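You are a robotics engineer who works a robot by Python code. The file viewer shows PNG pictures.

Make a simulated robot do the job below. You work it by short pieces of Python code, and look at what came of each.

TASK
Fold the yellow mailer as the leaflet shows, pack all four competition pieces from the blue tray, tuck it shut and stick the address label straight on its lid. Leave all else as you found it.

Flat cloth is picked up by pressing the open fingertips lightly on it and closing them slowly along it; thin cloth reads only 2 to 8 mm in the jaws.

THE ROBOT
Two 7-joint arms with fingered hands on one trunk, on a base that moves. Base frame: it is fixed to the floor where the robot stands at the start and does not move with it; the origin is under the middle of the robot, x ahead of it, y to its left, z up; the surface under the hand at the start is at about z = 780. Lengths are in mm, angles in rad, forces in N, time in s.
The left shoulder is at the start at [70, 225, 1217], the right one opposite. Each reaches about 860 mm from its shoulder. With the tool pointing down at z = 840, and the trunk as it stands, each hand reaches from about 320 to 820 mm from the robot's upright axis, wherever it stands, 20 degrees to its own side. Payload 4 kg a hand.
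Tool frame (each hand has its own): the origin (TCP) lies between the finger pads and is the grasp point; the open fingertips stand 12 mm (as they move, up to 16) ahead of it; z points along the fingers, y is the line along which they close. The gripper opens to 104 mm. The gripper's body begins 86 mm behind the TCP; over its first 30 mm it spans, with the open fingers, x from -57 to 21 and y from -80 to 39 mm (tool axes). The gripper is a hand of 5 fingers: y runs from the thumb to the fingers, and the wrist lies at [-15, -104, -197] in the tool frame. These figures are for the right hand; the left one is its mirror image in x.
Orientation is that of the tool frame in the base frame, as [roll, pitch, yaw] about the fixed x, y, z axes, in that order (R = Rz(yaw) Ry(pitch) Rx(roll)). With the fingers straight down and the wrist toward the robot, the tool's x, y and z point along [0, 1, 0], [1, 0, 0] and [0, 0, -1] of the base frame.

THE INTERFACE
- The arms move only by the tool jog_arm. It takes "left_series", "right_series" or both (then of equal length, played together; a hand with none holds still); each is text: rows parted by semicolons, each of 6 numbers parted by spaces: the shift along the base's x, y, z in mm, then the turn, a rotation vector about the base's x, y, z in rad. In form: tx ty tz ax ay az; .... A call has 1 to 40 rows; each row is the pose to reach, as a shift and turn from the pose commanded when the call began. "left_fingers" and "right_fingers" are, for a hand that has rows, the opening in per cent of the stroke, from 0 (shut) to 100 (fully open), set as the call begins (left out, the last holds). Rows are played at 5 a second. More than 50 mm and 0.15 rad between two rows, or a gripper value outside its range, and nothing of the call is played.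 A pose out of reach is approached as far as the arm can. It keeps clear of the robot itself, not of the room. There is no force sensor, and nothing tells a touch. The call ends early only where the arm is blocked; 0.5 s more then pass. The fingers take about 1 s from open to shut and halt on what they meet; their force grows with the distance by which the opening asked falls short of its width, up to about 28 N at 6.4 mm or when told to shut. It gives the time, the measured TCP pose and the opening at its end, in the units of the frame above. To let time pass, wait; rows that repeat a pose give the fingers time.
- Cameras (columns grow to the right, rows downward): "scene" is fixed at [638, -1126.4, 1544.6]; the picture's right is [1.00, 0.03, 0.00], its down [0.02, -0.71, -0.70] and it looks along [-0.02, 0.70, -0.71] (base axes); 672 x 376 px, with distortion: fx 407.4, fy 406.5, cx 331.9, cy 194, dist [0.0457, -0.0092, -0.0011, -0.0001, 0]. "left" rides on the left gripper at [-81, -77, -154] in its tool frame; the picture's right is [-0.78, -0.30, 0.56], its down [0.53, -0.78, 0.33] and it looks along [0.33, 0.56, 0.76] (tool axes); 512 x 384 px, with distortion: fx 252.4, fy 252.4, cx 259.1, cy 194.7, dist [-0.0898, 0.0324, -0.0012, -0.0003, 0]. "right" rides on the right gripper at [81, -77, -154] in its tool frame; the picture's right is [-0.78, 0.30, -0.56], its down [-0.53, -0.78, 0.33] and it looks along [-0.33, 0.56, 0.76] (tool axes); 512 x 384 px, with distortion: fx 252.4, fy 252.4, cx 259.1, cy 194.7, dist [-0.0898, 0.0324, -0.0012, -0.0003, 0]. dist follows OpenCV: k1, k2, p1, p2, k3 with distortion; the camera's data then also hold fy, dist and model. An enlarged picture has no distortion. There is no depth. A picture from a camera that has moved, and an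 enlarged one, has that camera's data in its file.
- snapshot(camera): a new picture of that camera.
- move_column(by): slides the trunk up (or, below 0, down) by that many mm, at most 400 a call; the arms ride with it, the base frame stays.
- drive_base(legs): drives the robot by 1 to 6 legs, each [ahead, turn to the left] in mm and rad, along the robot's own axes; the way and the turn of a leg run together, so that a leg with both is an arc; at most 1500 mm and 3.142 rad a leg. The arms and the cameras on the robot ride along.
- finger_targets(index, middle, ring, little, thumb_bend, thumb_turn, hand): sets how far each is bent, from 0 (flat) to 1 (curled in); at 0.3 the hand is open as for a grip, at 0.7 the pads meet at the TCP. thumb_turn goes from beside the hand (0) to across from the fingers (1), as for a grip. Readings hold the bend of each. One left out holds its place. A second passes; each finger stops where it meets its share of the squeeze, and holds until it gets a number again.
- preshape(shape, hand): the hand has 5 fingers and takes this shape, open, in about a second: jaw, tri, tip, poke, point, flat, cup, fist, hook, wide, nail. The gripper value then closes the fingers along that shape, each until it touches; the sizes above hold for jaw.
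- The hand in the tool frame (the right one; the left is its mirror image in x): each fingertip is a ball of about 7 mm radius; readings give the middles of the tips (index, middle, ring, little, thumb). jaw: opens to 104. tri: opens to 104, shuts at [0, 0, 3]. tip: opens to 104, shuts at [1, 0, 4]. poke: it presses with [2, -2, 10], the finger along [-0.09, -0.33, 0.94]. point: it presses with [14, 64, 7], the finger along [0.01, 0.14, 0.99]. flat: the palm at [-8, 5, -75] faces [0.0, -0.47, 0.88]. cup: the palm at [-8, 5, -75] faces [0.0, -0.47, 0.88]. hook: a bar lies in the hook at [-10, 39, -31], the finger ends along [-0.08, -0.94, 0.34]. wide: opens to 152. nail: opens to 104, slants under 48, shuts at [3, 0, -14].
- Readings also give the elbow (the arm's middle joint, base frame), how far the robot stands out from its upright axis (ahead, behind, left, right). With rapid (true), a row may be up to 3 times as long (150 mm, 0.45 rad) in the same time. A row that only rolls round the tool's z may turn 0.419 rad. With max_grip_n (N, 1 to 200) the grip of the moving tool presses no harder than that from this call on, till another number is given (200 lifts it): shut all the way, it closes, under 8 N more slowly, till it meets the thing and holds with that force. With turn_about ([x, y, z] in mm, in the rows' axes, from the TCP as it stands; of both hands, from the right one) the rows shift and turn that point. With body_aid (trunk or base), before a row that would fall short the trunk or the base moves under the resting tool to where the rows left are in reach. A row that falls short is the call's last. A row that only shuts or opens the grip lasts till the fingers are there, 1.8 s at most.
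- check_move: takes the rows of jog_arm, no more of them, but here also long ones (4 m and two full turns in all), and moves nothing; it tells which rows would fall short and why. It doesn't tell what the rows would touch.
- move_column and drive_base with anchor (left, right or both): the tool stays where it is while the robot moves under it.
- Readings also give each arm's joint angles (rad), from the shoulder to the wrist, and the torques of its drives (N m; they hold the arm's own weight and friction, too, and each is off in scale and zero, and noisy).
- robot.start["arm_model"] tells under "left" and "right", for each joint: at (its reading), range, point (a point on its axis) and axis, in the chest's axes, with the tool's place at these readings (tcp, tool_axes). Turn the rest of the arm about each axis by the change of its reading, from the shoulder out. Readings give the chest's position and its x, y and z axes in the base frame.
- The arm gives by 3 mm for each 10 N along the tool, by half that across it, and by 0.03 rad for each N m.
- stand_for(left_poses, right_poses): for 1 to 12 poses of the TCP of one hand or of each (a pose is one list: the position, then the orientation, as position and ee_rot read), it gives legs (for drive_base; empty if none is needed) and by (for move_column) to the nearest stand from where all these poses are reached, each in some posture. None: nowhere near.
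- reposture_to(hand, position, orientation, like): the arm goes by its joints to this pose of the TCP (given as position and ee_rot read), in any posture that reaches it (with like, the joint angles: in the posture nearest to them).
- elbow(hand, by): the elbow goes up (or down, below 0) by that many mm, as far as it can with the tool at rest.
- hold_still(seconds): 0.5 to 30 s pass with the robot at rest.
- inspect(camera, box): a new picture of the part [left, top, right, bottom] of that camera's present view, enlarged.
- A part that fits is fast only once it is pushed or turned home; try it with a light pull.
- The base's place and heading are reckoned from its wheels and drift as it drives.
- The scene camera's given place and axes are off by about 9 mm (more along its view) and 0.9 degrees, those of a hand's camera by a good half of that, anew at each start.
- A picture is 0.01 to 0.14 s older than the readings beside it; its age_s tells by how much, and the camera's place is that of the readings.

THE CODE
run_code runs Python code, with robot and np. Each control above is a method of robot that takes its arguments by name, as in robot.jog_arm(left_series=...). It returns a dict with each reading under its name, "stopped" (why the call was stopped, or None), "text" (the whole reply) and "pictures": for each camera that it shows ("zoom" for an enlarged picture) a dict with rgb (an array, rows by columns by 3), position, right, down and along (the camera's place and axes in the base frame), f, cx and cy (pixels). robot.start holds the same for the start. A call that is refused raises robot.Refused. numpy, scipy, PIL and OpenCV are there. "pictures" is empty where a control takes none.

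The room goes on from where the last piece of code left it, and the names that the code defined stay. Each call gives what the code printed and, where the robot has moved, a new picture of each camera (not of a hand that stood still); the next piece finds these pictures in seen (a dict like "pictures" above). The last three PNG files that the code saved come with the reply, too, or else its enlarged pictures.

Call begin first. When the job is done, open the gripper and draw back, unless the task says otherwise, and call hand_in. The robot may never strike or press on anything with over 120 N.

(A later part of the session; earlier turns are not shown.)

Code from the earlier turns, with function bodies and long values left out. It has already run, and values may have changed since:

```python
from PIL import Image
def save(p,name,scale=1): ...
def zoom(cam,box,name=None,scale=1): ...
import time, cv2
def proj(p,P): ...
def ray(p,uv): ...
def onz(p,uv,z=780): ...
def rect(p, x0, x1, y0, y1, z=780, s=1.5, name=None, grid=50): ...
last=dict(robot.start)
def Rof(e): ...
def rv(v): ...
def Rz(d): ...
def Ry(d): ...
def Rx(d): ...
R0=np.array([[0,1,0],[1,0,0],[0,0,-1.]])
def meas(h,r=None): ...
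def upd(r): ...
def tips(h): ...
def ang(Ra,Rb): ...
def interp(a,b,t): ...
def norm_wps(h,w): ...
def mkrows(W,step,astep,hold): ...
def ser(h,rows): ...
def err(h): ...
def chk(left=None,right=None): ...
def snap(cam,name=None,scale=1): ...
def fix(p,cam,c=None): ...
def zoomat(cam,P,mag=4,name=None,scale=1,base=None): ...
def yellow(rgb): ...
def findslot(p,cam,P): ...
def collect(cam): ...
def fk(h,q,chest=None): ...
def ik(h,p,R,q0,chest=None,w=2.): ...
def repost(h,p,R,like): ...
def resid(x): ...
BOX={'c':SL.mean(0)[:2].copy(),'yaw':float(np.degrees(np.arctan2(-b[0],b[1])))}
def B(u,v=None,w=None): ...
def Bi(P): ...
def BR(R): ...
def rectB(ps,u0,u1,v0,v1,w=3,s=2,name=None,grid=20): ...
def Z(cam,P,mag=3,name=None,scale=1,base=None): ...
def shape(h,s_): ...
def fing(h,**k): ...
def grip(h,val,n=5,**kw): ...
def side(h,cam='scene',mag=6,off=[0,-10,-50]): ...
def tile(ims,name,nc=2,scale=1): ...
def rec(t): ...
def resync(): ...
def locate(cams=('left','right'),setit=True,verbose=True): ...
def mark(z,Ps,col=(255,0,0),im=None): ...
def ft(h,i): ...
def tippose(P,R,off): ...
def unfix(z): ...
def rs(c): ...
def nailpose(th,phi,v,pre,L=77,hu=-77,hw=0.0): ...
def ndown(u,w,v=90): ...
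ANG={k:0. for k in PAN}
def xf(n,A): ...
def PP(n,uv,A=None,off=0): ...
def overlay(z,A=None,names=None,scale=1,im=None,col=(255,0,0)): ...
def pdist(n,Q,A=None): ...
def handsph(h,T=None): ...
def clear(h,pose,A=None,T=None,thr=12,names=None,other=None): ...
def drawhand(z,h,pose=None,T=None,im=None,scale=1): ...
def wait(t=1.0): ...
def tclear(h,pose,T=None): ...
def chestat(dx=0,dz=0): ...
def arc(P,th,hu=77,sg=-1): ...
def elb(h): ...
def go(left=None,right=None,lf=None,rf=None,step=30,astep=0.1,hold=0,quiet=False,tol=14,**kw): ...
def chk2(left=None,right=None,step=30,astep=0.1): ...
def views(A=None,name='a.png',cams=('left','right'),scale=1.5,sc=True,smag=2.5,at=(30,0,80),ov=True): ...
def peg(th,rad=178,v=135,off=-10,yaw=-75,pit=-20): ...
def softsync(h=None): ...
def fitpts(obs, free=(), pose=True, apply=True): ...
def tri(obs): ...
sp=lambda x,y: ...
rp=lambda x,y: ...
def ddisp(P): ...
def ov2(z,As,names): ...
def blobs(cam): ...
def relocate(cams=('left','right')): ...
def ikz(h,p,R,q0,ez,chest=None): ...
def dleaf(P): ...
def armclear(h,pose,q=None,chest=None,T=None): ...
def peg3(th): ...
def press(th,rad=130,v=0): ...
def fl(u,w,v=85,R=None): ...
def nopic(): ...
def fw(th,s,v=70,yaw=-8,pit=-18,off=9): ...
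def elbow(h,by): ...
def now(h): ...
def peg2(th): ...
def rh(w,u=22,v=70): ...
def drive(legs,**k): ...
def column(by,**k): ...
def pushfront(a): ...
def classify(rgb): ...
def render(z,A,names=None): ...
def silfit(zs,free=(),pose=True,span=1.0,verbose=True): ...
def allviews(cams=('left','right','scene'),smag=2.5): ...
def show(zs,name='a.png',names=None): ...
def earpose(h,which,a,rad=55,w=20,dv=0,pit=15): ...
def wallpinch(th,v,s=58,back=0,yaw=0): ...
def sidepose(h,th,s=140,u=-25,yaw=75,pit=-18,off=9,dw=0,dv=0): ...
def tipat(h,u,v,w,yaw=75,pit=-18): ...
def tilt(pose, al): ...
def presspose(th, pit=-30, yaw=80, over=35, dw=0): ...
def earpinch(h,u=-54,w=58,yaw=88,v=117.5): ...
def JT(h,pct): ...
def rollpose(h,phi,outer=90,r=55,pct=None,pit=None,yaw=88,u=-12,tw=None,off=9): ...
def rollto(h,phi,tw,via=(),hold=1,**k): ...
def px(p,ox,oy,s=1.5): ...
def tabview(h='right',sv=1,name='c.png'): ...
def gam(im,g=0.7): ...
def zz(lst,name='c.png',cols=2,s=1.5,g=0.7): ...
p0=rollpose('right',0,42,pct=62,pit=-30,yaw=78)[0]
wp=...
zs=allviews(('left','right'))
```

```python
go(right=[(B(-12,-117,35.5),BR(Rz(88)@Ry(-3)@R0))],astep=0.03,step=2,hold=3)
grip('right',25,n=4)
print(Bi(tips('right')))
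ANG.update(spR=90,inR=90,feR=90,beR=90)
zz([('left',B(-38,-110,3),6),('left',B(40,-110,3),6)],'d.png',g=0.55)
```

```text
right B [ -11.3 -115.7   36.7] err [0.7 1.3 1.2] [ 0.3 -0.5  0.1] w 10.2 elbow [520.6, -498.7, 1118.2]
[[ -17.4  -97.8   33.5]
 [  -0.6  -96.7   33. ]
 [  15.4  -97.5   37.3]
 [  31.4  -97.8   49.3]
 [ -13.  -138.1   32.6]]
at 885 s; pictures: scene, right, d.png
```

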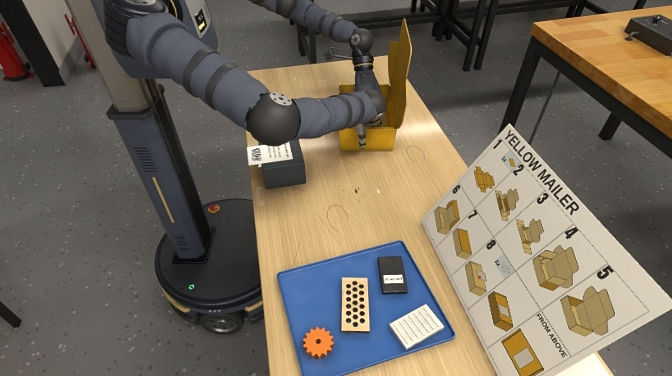

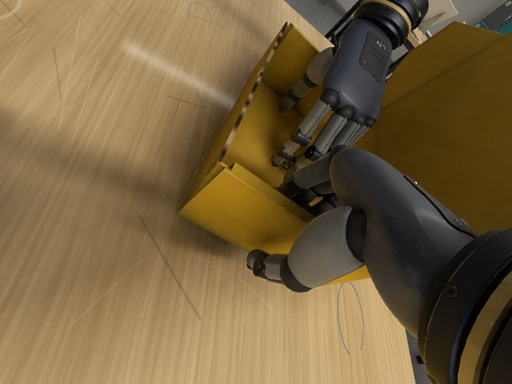

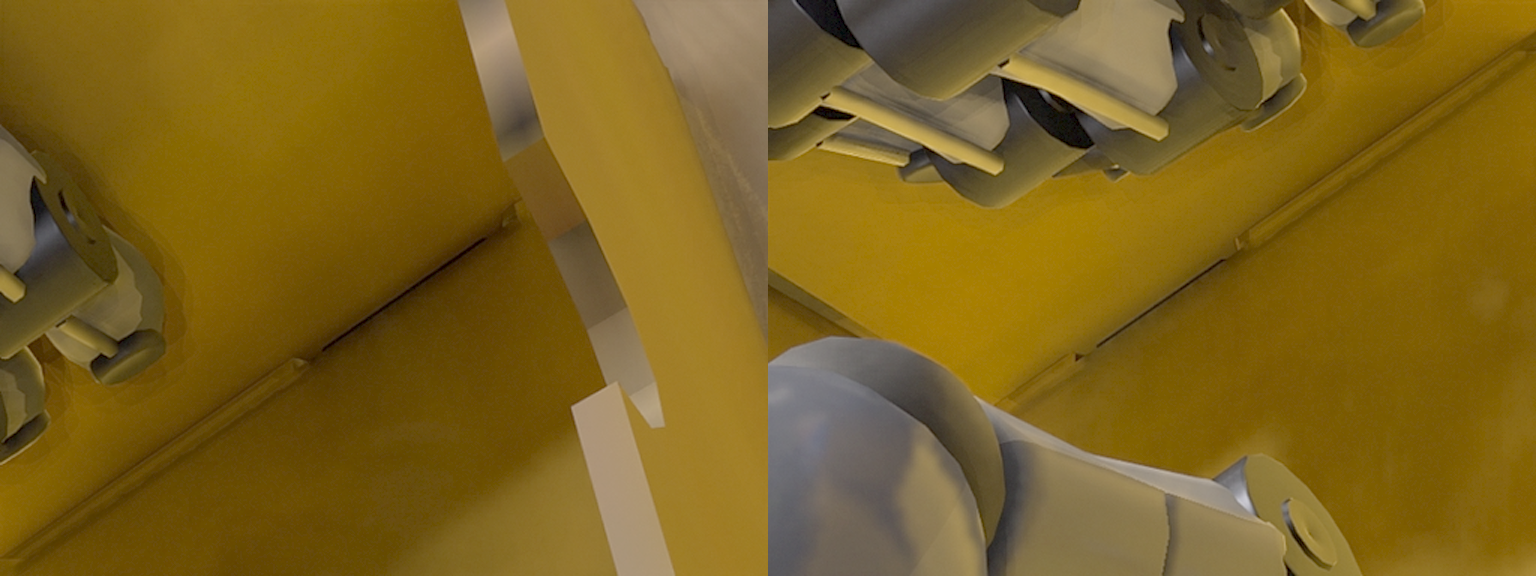

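```python
R=BR(Rz(88)@R0); t=JT('right',45)[1]
grip('right',45,n=3)
go(right=[(B(-12,-116,115),R)],step=15)
go(right=[(B(-12,-117-t[1],108),R),(B(-12,-117-t[1],98),R)],step=10,hold=1)
go(right=[(B(-12,-117-t[1],90),R)],step=3,hold=3)
go(right=[(B(-12,-117-t[1],150),R)],step=15)
zz([('left',B(-38,-110,3),6),('left',B(40,-110,3),6)],'d.png',g=0.55)
RH=BR(Rz(-80)@R0)
go(left=[(B(-12,41,40),RH),(B(-15,41,130),RH),(B(-70,150,170),BR(Rz(-55)@R0))],right=[(B(-60,-230,190),BR(Rz(70)@R0))],step=20)
zs=allviews(); silfit(zs,['back','lid'],span=1); show(zs)
```

```text
right B [ -11.7 -114.6  116.3] err [0.3 1.4 1.3] [ 0.3 -0.4 -0.1] w 45.4 elbow [531.2, -505.9, 1167.0]
right B [ -12.3 -146.2   97.9] err [-0.3  1.2 -0.1] [ 0.3 -0.4 -0.1] w 45.4 elbow [514.9, -525.3, 1161.9]
right B [ -14.3 -146.7   91.9] err [-2.3  0.7  1.9] [ 0.4 -0.2 -0.1] w 47.0 elbow [514.1, -521.4, 1156.5]
right B [ -12.9 -145.9  150.7] err [-0.9  1.5  0.7] [ 0.2 -0.5 -0.1] w 47.0 elbow [516.0, -529.8, 1186.5]
left B [-70.1 150.3 170. ] err [-0.1  0.3  0. ] [-0.2  0.1 -0.3] w 84.2 elbow [358.8, 408.9, 1119.9]
right B [ -61.8 -230.9  190.5] err [-1.8 -0.9  0.5] [ 0.1 -0.2  0. ] w 47.0 elbow [429.9, -613.1, 1217.2]
silfit [710.1 -40.6] -0.2 {'back': 86.0, 'lid': 0.5} cost 2989 -> 2412
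at 896 s; pictures: scene, right, left, d.png, a.png, s_a.png
```

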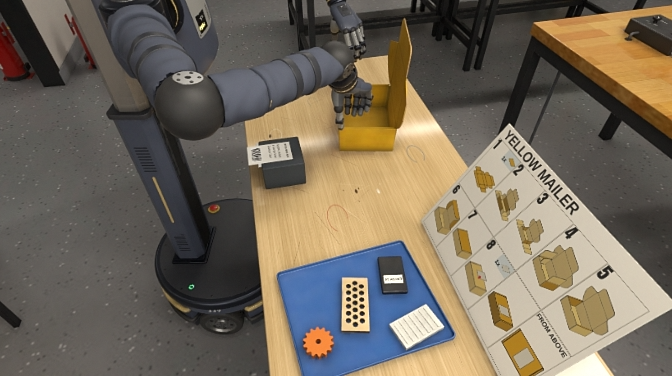

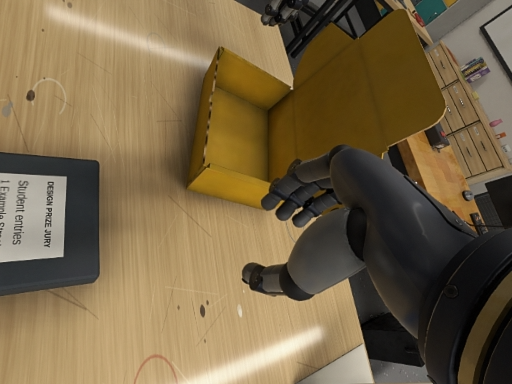

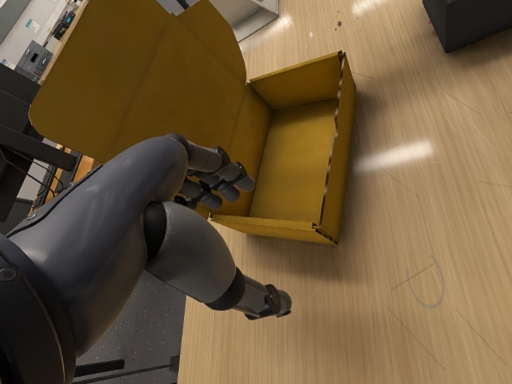

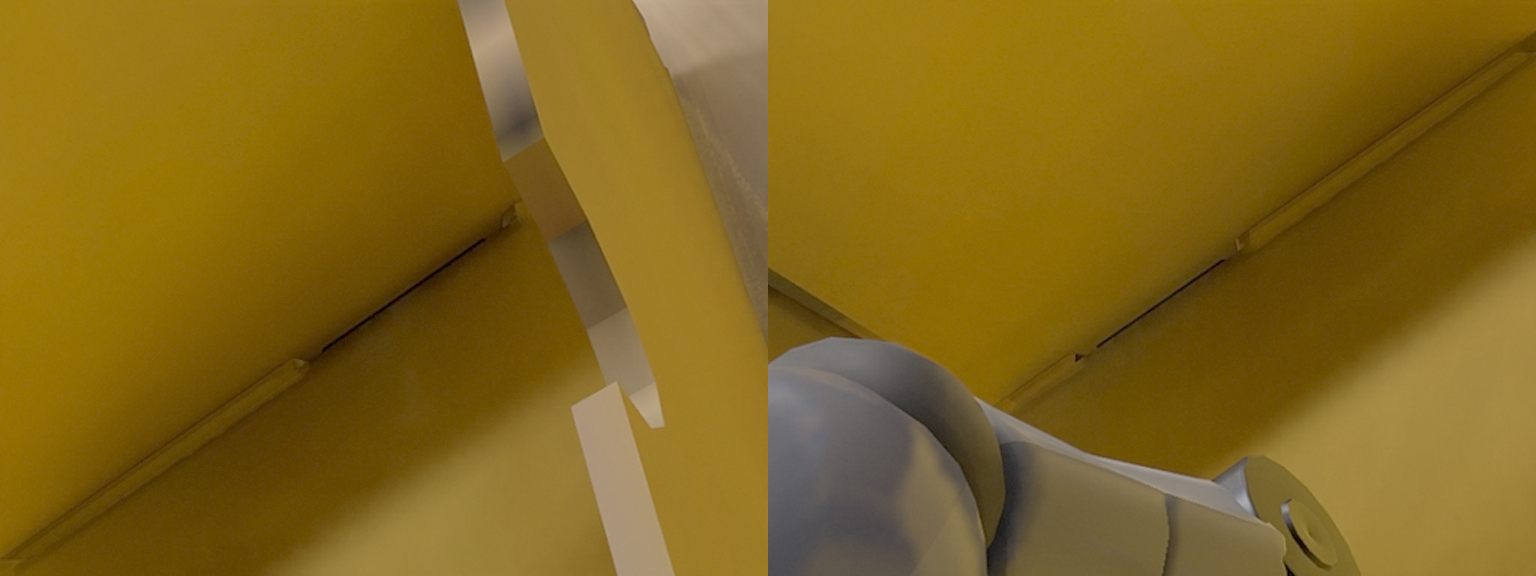

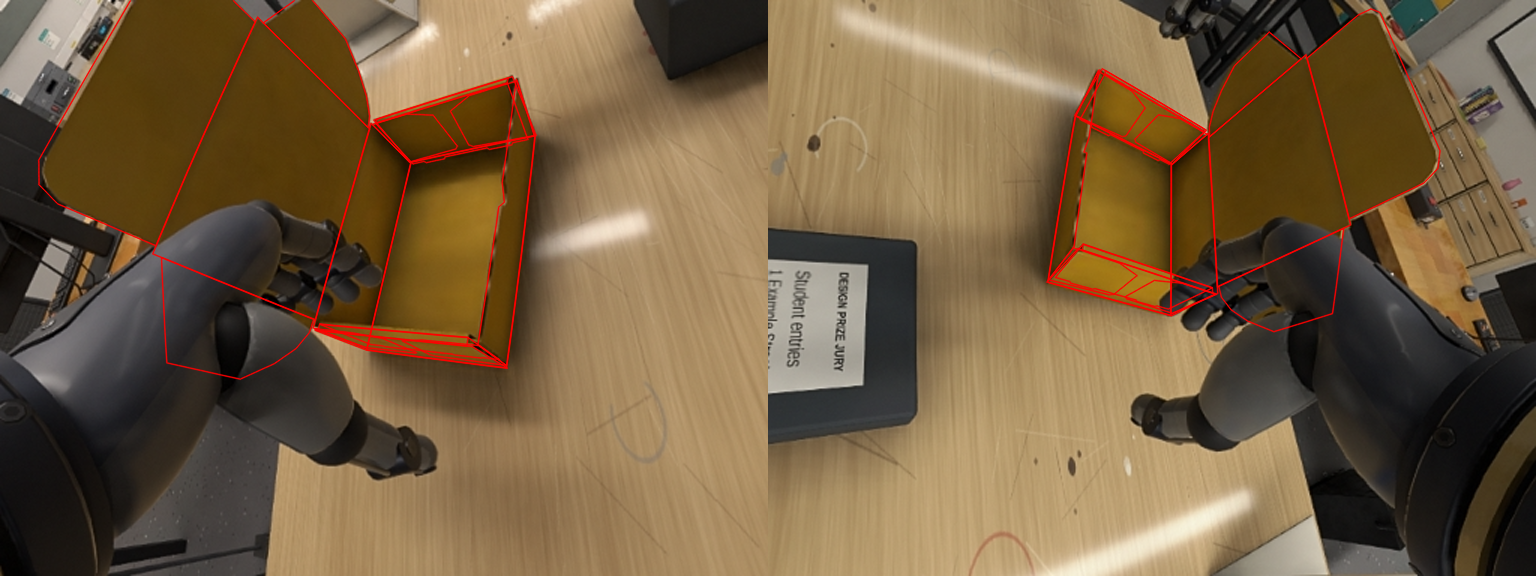

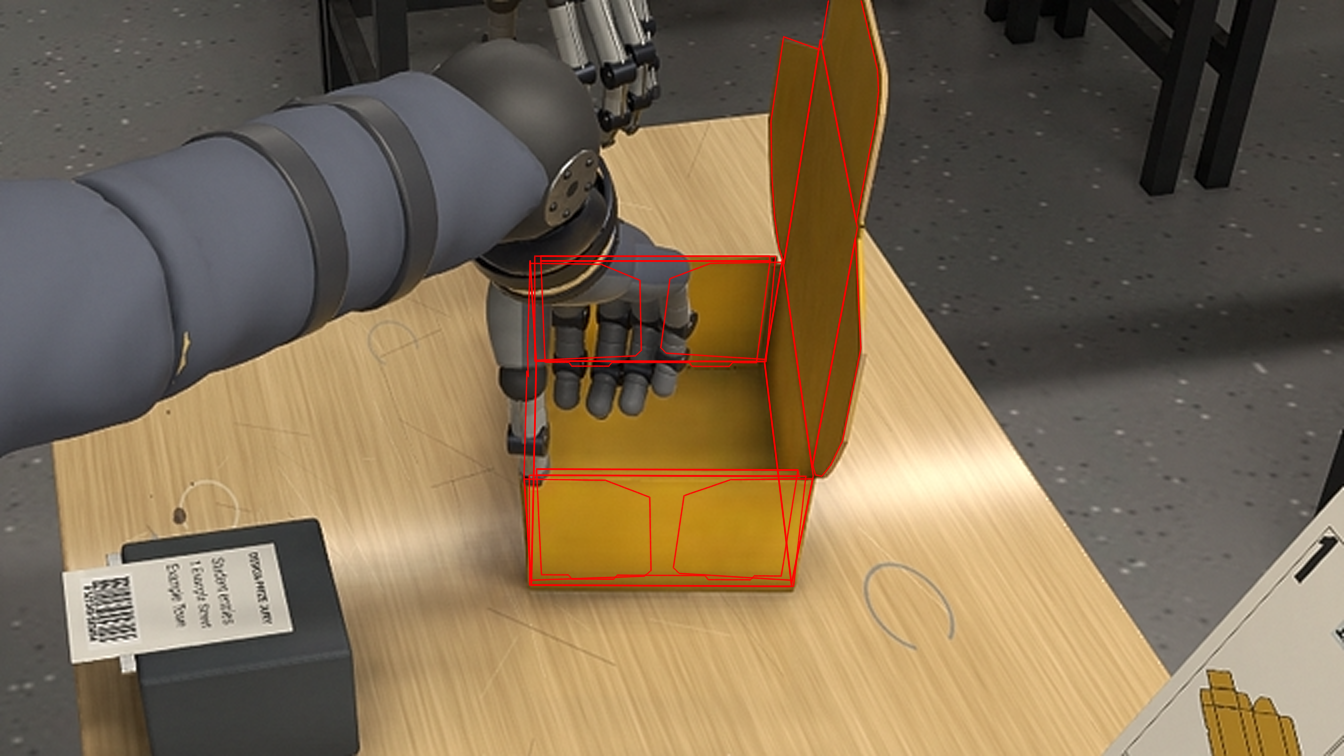

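```python
BOX['c']=np.array([709.6,-42.]); BOX['yaw']=0.0
pv=[(np.array([660,-420,980.]),Rz(45)@R0),(np.array([680,-600,950.]),Rz(10)@Ry(12)@R0)]
print(chk2(right=pv)); print([armclear('right',p) for p in pv])
z=Z('scene',np.array([690,-690,790.]),3); tile([cv2.resize(z['rgb'],None,fx=2,fy=2,interpolation=cv2.INTER_CUBIC)],'s_t.png',1); zS=z
```

```text
every row is in reach
['ik 0 q4 1.98 q6 -0.82 elbow [ 328. -656. 1215.] disp: hand 190 fore 325 leaf 200', 'ik 0 q4 1.61 q6 -0.98 elbow [ 317. -658. 1213.] disp: hand 322 fore 395 leaf 199']
at 896 s; pictures: scene, s_t.png
```

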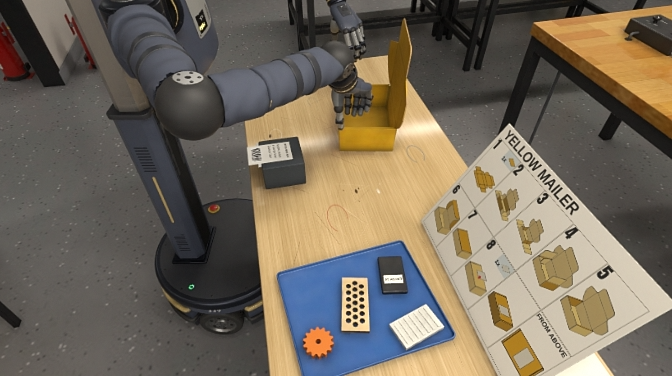

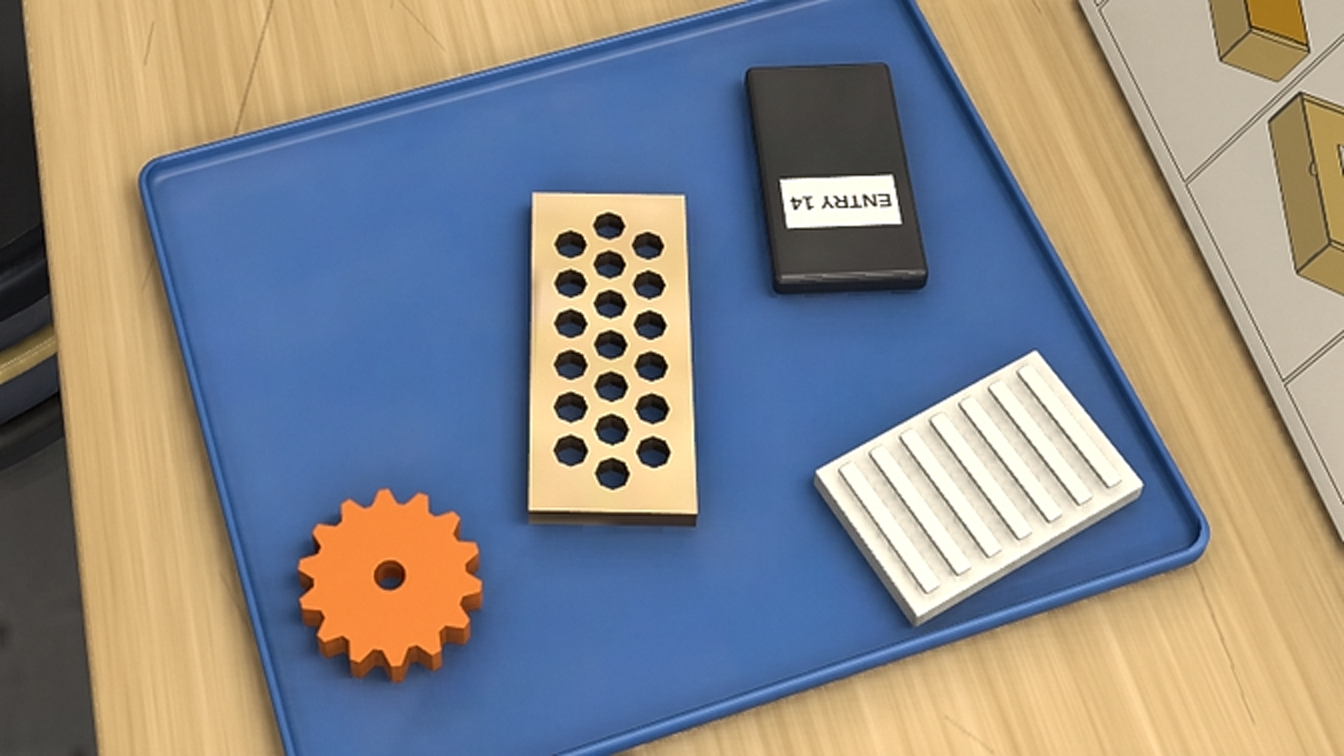

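```python
go(right=pv,rf=100,step=30,hold=2)
zA=fix(snap('right'),'right'); zA2=Z('right',np.array([690,-690,790.]),1.8)
tile([cv2.resize(zA['rgb'],None,fx=2,fy=2,interpolation=cv2.INTER_CUBIC)],'a.png',1)
print(zA['position'],zA['along'])
```

```text
right B [ -31.4 -557.9  168.2] err [-1.8  0.1 -0.8] [-0.1  0.1 -0. ] w 97.5 elbow [315.5, -659.0, 1219.5]
[ 609.6 -522.3 1123.8] [ 0.4 -0.3 -0.9]
at 900 s; pictures: scene, right, a.png
```

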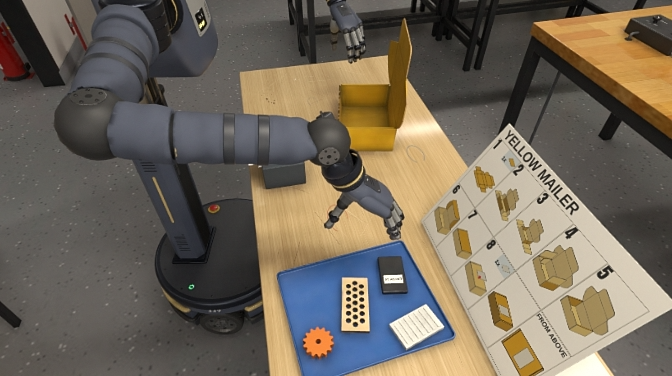

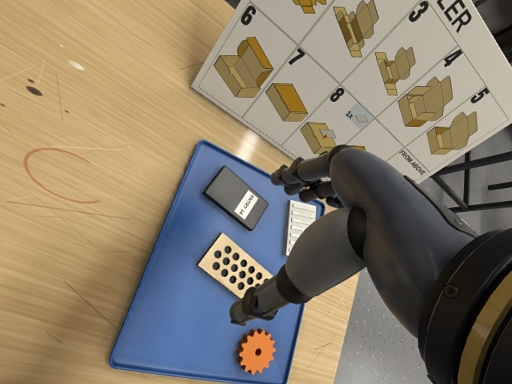

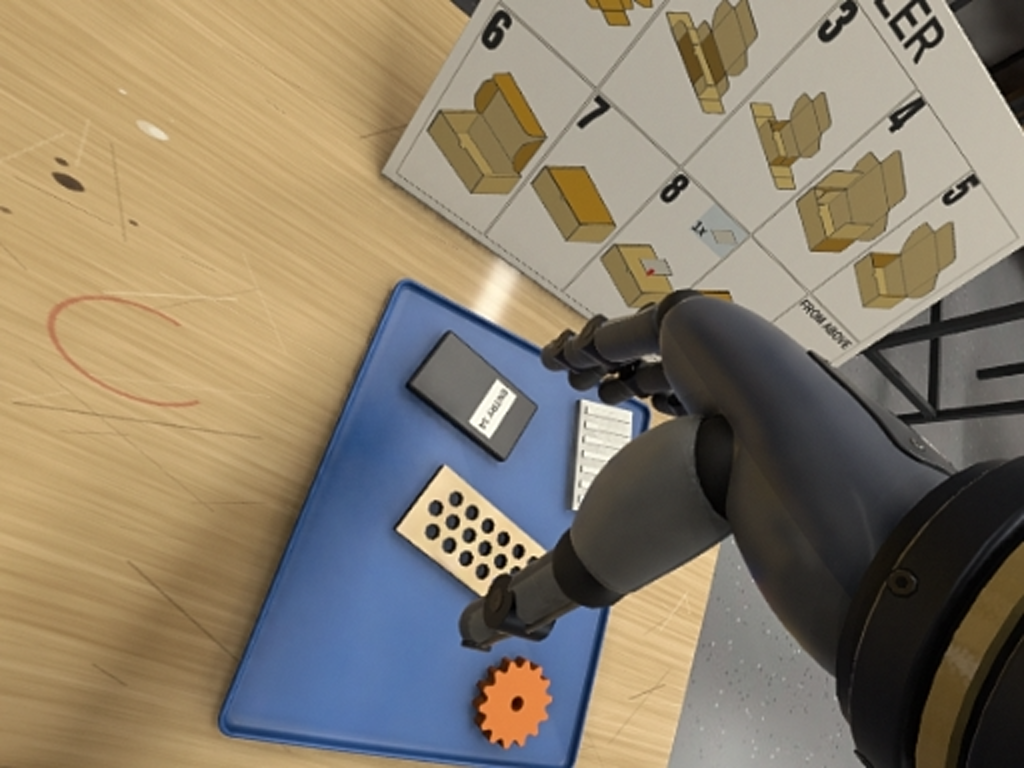

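```python
pv2=[(np.array([680,-830,950.]),Rz(-5)@Ry(12)@R0)]
print(chk2(right=pv2),armclear('right',pv2[0]))
go(right=pv2,step=30,hold=2)
zB=fix(snap('right'),'right'); zB2=Z('right',np.array([700,-690,790.]),1.5)
print(zB['position'])
ims=[rect(z,540,880,-840,-520,z=795,s=2.2,grid=50) for z in (zA2,zB2,zS)]
tile(ims[:2],'a.png',2); tile(ims[2:],'b.png',1)
```

```text
every row is in reach ik 0 q4 0.55 q6 -1.10 elbow [ 387. -634. 1197.] disp: hand 491 fore 396 leaf 229
right B [ -29.  -787.1  170.9] err [0.6 0.9 1.9] [0.2 0.1 0.1] w 97.5 elbow [383.6, -636.4, 1195.6]
[ 634.9 -736.6 1127. ]
at 905 s; pictures: scene, right, a.png, b.png
```

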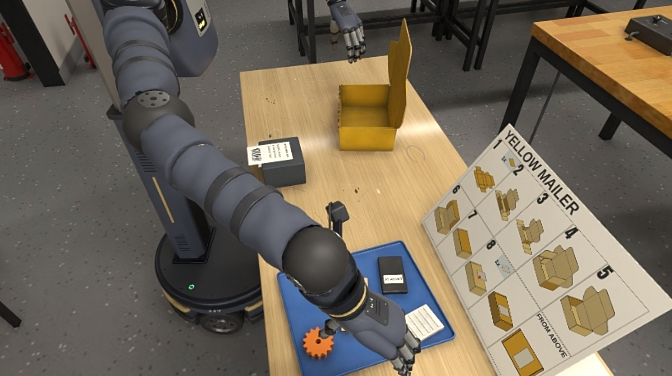

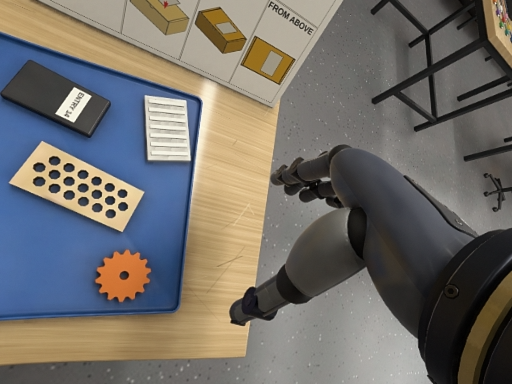

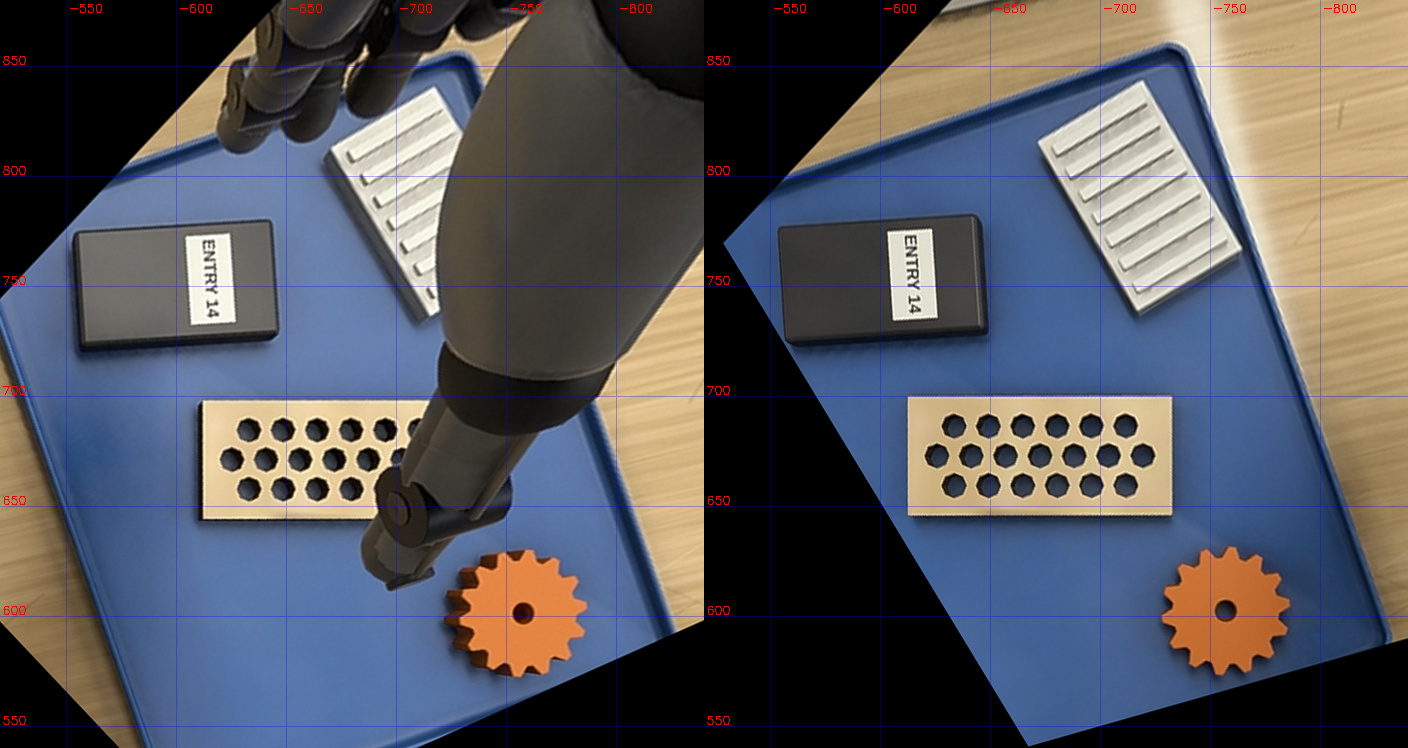

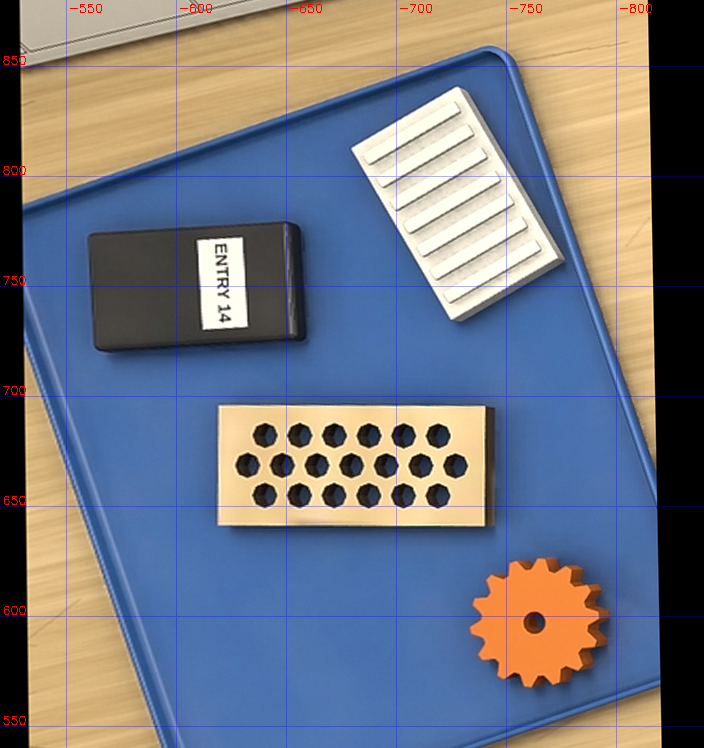

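```python
print(chk2(left=[(B(-120,280,170),BR(Rz(-55)@R0))]))
go(left=[(B(-120,280,170),BR(Rz(-55)@R0))],step=30)
shape('right','tri')
Rw=Rz(0)@R0; Pw=np.array([672.5,-672,0.])
def at(P,z): return np.array([P[0],P[1],z],float)
print(chk2(right=[(at(Pw,900),Rw),(at(Pw,793),Rw)]))
go(right=[(at(Pw,900),Rw),(at(Pw,820),Rw)],rf=65,step=25,hold=3)
print(tips('right'),last['right_width'])
def topview(c,zs,span=75,z=792,s=4,name='a.png',pts=None):
    ims=[]
    for zc in zs:
        im=rect(zc,c[0]-span,c[0]+span,c[1]-span,c[1]+span,z=z,s=s,grid=25)
        for P in (pts if pts is not None else []): cv2.circle(im,(int((c[1]+span-P[1])*s),int((c[0]+span-P[0])*s)),int(7.5*s),(0,255,0),1)
        ims.append(im)
    tile(ims,name,len(ims))
zc=fix(snap('right'),'right'); topview(Pw,[zc,Z('scene',at(Pw,792),4)],pts=tips('right')[[0,1,4]])
```

```text
every row is in reach
left B [-120.5  280.9  171. ] err [-0.5  0.9  1. ] [-0.3  0.  -0. ] w 84.2 elbow [257.7, 445.1, 1204.7]
every row is in reach
right B [ -37.7 -628.8   39.2] err [-0.6  1.2  0.2] [-0.2 -0.2 -0.2] w 70.8 elbow [314.5, -655.1, 1195.1]
[[ 712.8 -661.6  816.4]
 [ 713.  -679.4  816. ]
 [ 665.1 -696.   875.1]
 [ 663.6 -706.7  882. ]
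 [ 630.3 -670.8  816.9]] 70.8
at 913 s; pictures: scene, right, left, a.png
```

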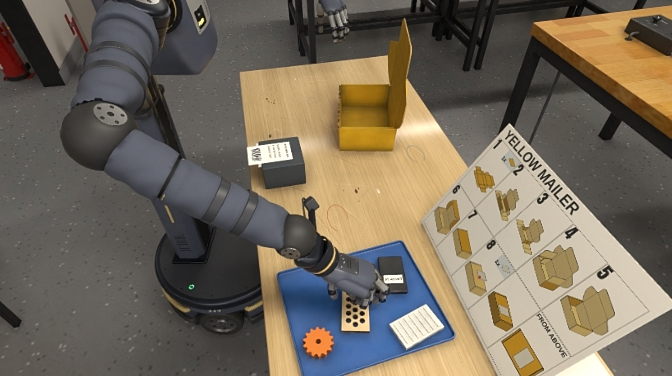

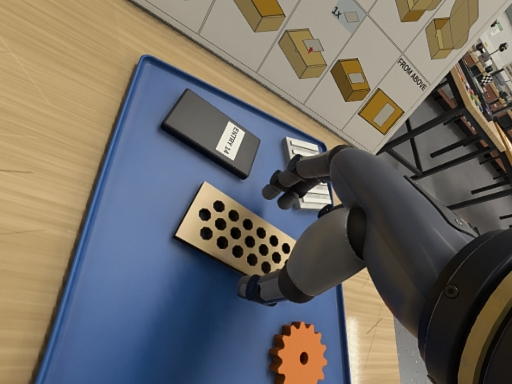

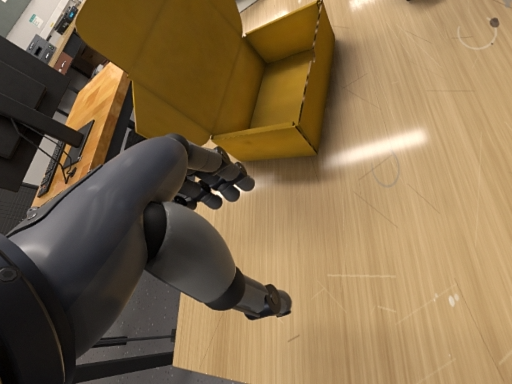

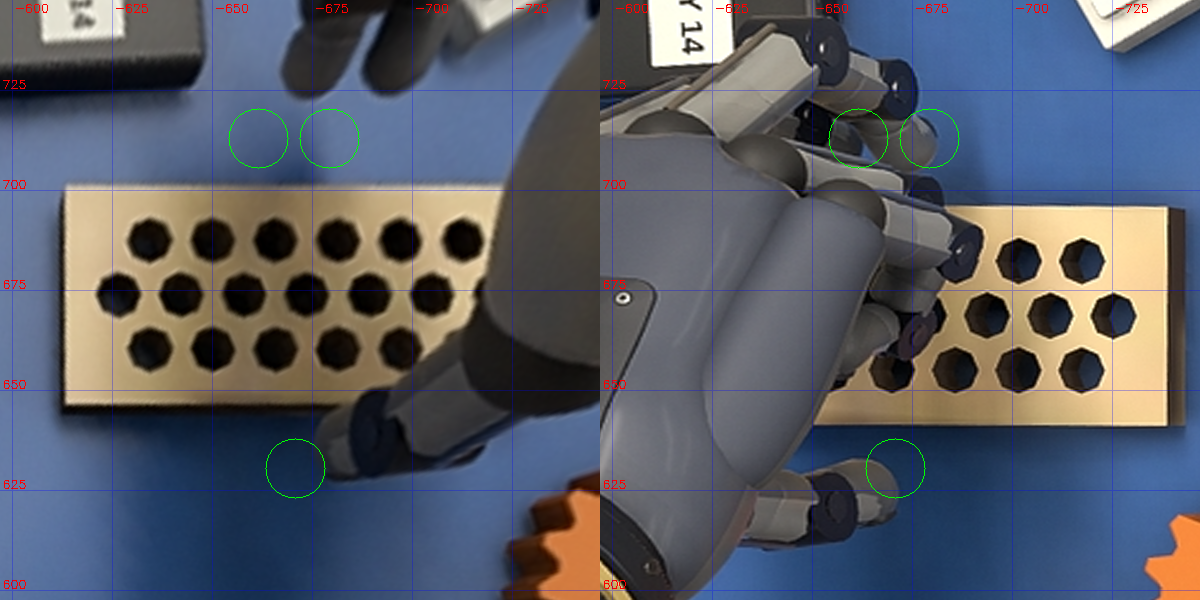

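```python
Pw=np.array([674,-673.5,0.])
for z in (803,798,795,793,791):
    go(right=[(at(Pw,z),Rw)],step=6,hold=3,quiet=True); print(z,meas('right')[0],err('right'),tips('right')[[0,1,4],2])
    if err('right')[0][2]>2.0: break
zc=Z('right',at(Pw,790),2); tile([cv2.resize(zc['rgb'],None,fx=2,fy=2,interpolation=cv2.INTER_CUBIC)],'a.png',1)
```

```text
803 [ 673.2 -673.5  803.8] (array([-0.8,  0. ,  0.8]), array([-0.2, -0.2, -0.1])) [800.  799.6 800.5]
798 [ 674.  -672.9  797.6] (array([ 0. ,  0.6, -0.4]), array([-0.2, -0.2, -0.1])) [793.8 793.4 794.3]
795 [ 673.9 -673.3  795.7] (array([-0.1,  0.2,  0.7]), array([-0.2, -0.2, -0.2])) [791.9 791.5 792.4]
793 [ 675.  -674.3  796. ] (array([ 1. , -0.8,  3. ]), array([-0.2, -0.2, -0.2])) [792.1 792.1 792.9]
at 917 s; pictures: scene, right, a.png
```

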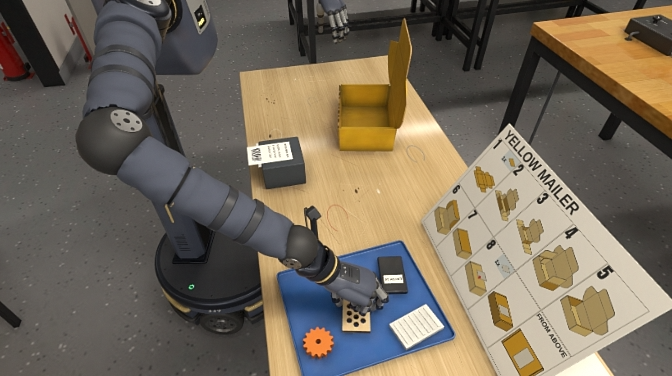

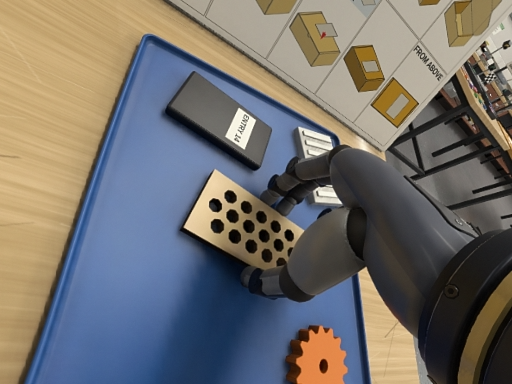

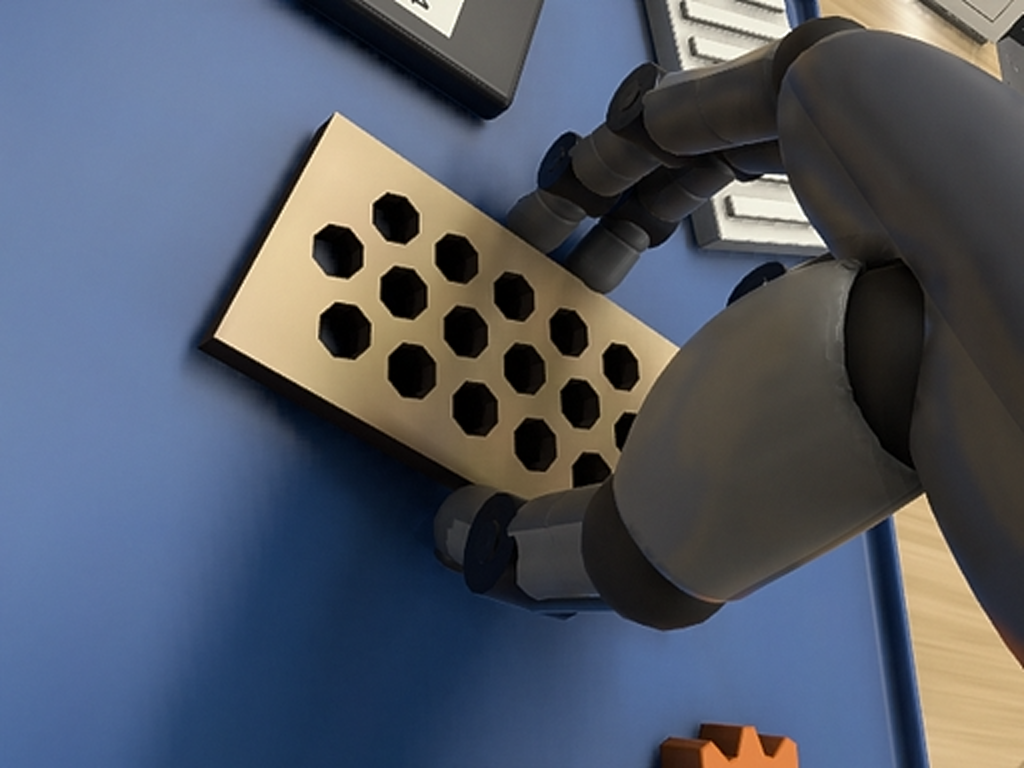

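```python
go(right=[(at(Pw,795.3),Rw)],hold=1,quiet=True)
grip('right',0,n=8,max_grip_n=10); print(last['right_width'],tips('right')[[0,1,4]])
go(right=[(at(Pw,830),Rw)],step=7,hold=2); print(last['right_width'],tips('right')[[0,1,4]])
zz([('right',at(Pw,825),2),('scene',at(Pw,810),5)],'a.png',g=1)
```

```text
48.8 [[ 703.8 -664.5  791.8]
 [ 704.1 -681.2  793.1]
 [ 639.7 -672.7  793. ]]
right B [ -35.7 -631.5   49.5] err [-0.1  0.   0.5] [-0.2 -0.2 -0.2] w 48.4 elbow [310.5, -657.8, 1198.7]
48.4 [[ 704.8 -665.   825.8]
 [ 705.1 -681.9  827.5]
 [ 640.7 -673.2  827. ]]
Traceback (most recent call last):
  File "code138", line 4, in <module>
    zz([('right',at(Pw,825),2),('scene',at(Pw,810),5)],'a.png',g=1)
    ~~^^^^^^^^^^^^^^^^^^^^^^^^^^^^^^^^^^^^^^^^^^^^^^^^^^^^^^^^^^^^^
  File "code125", line 4, in zz
    tile([gam(cv2.resize(z['rgb'],(int(512*s),int(z['rgb'].shape[0]*512/z['rgb'].shape[1]*s)),interpolation=cv2.INTER_CUBIC),g) for z in zs],name,cols); return zs
    ~~~~^^^^^^^^^^^^^^^^^^^^^^^^^^^^^^^^^^^^^^^^^^^^^^^^^^^^^^^^^^^^^^^^^^^^^^^^^^^^^^^^^^^^^^^^^^^^^^^^^^^^^^^^^^^^^^^^^^^^^^^^^^^^^^^^^^^^^^^^^^^^^^^
  File "code13", line 16, in tile
    im=np.vstack([np.hstack(ims[i:i+nc]) for i in range(0,len(ims),nc)])
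                  ~~~~~~~~~^^^^^^^^^^^^^
ValueError: all the input array dimensions except for the concatenation axis must match exactly, but along dimension 0, the array at index 0 has size 576 and the array at index 1 has size 432
at 922 s; pictures: scene, right, 1302_zoom.png, 1304_zoom.png
```

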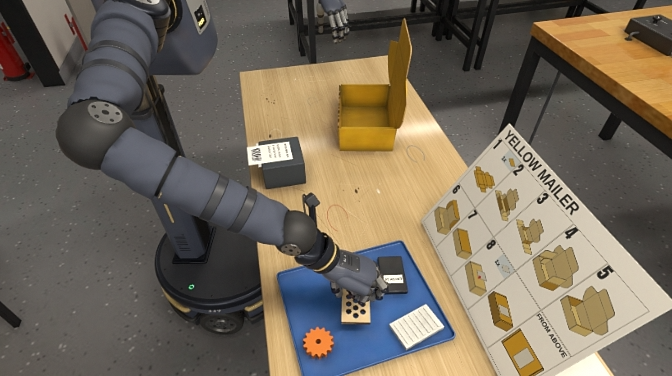

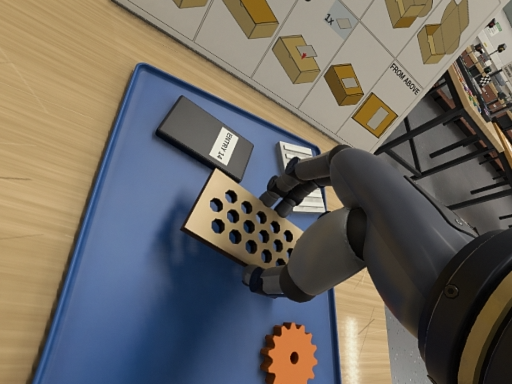

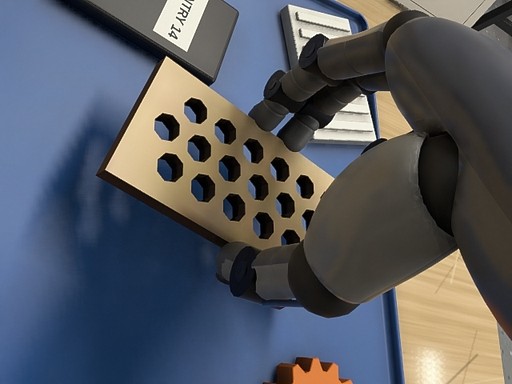

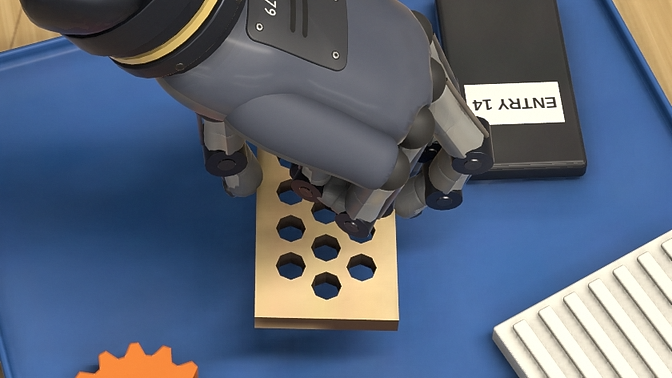

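```python
def tile(ims,name,nc):
    H=max(i.shape[0] for i in ims); W=max(i.shape[1] for i in ims)
    ims=[np.pad(i,((0,H-i.shape[0]),(0,W-i.shape[1]),(0,0))) for i in ims]
    while len(ims)%nc: ims.append(np.zeros_like(ims[0]))
    Image.fromarray(np.vstack([np.hstack(ims[i:i+nc]) for i in range(0,len(ims),nc)])).save(name)
RB=BR(Rz(90)@R0)
path=[(at(Pw,900),Rw),(np.array([680,-480,915.]),Rz(45)@R0),(B(-10,-220,135),RB),(B(3,40,125),RB)]
print(chk2(right=path+[(B(3,40,14),RB)])); print([armclear('right',p) for p in path]); print(clear('right',(B(3,40,14),RB),thr=20))
go(right=path,step=22,astep=0.08,hold=2); print(last['right_width'])
zs=allviews(); show(zs)
```

```text
every row is in reach
['ik 0 q4 1.51 q6 -0.53 elbow [ 284. -663. 1217.] disp: hand 322 fore 392 leaf 202', 'ik 0 q4 1.73 q6 -0.72 elbow [ 333. -654. 1201.] disp: hand 209 fore 315 leaf 164', 'ik 0 q4 1.59 q6 -1.02 elbow [ 480. -565. 1161.] disp: hand 158 fore 255 leaf 216', 'ik 0 q4 1.26 q6 -0.87 elbow [ 572. -371. 1151.] disp: hand 233 fore 236 leaf 321']
base:index2 -1+ | beL:middle0 15+ | sideL:middle0 17+ | spL:middle0 20+ | inL:middle0 11- | table:index2 3
right B [  2.2  41.1 125.1] err [-0.8  1.1  0.1] [ 0.  -0.3 -0.2] w 47.6 elbow [571.7, -369.0, 1146.9]
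47.6
at 929 s; pictures: scene, right, a.png, s_a.png
```

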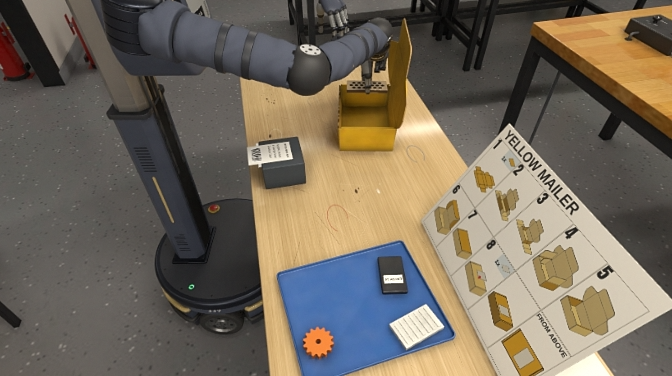

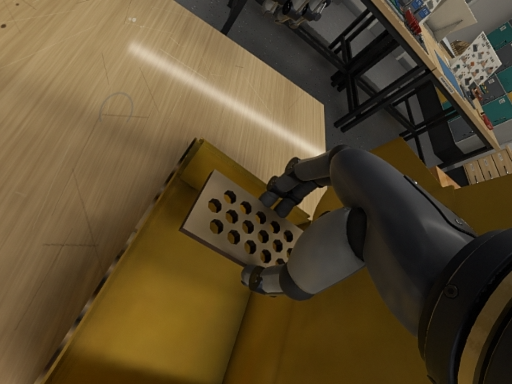

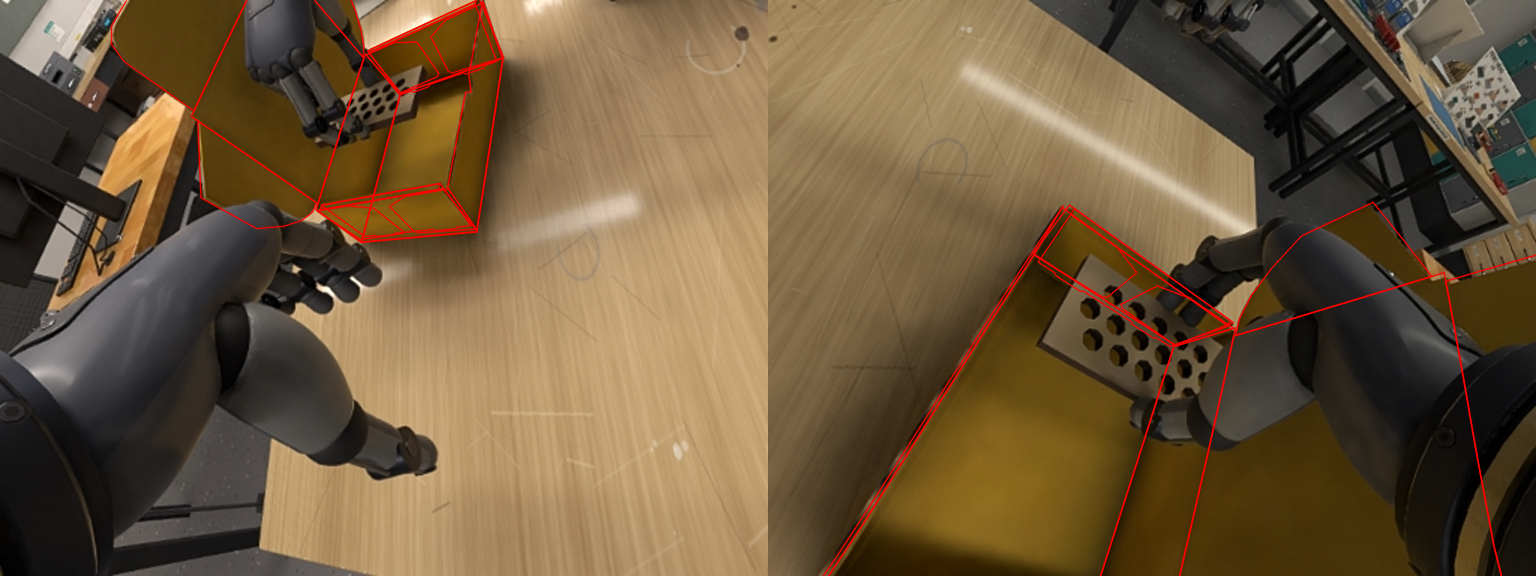

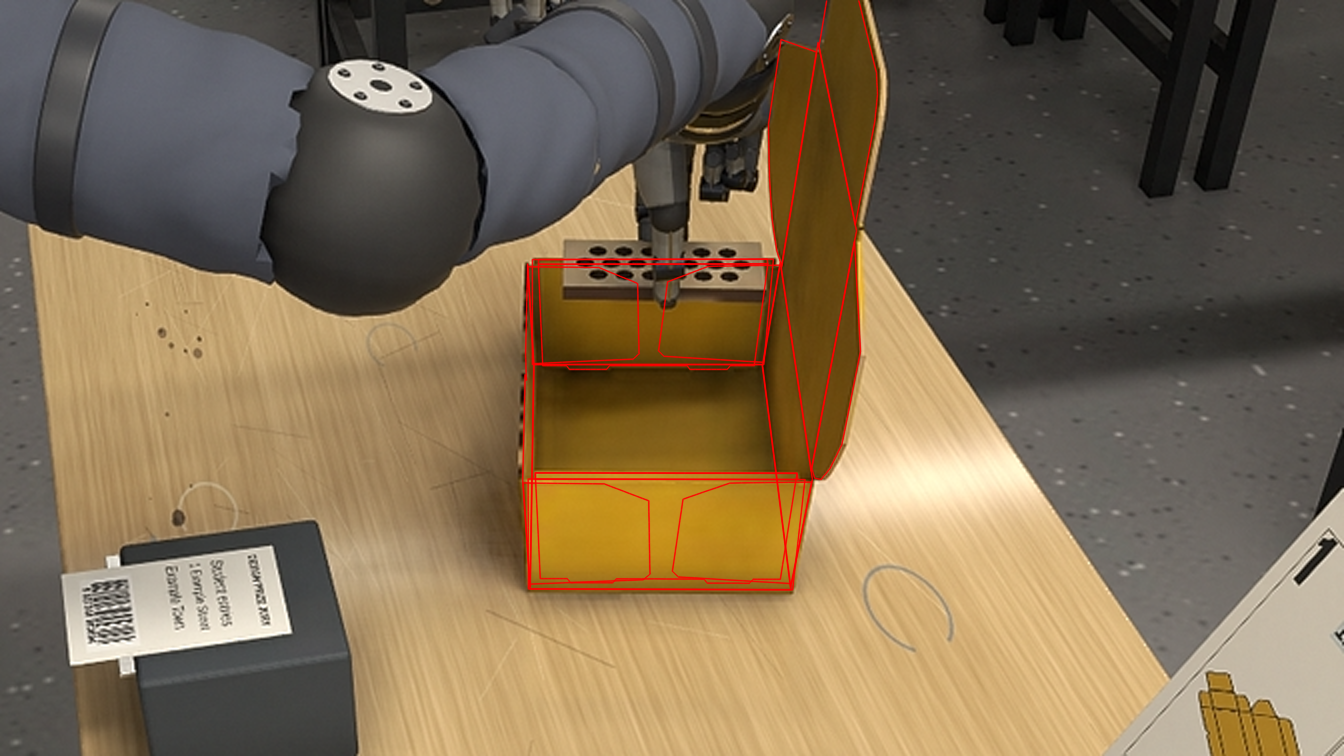

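```python
RB=BR(Rz(90)@R0)
go(right=[(B(5,40,100),RB),(B(6,40,30),RB)],step=14)
go(right=[(B(7,40,17),RB),(B(7,40,13.5),RB)],step=4,hold=3)
grip('right',64,n=5)
go(right=[(B(6,40,40),RB),(B(0,30,130),RB)],step=14,hold=1)
views(ov=False,cams=('left','right'),sc=False)
```

```text
right B [ 5.1 42.1 30.3] err [-0.9  2.1  0.3] [ 0.1 -0.3 -0.2] w 47.6 elbow [554.8, -350.1, 1096.9]
right B [ 5.9 41.7 13.6] err [-1.1  1.7  0.1] [ 0.  -0.3 -0.2] w 47.6 elbow [549.6, -339.5, 1086.3]
right B [ -0.8  29.  130. ] err [-0.8 -1.   0. ] [ 0.  -0.3 -0.2] w 68.9 elbow [568.5, -381.2, 1151.9]
at 938 s; pictures: scene, right, a.png
```

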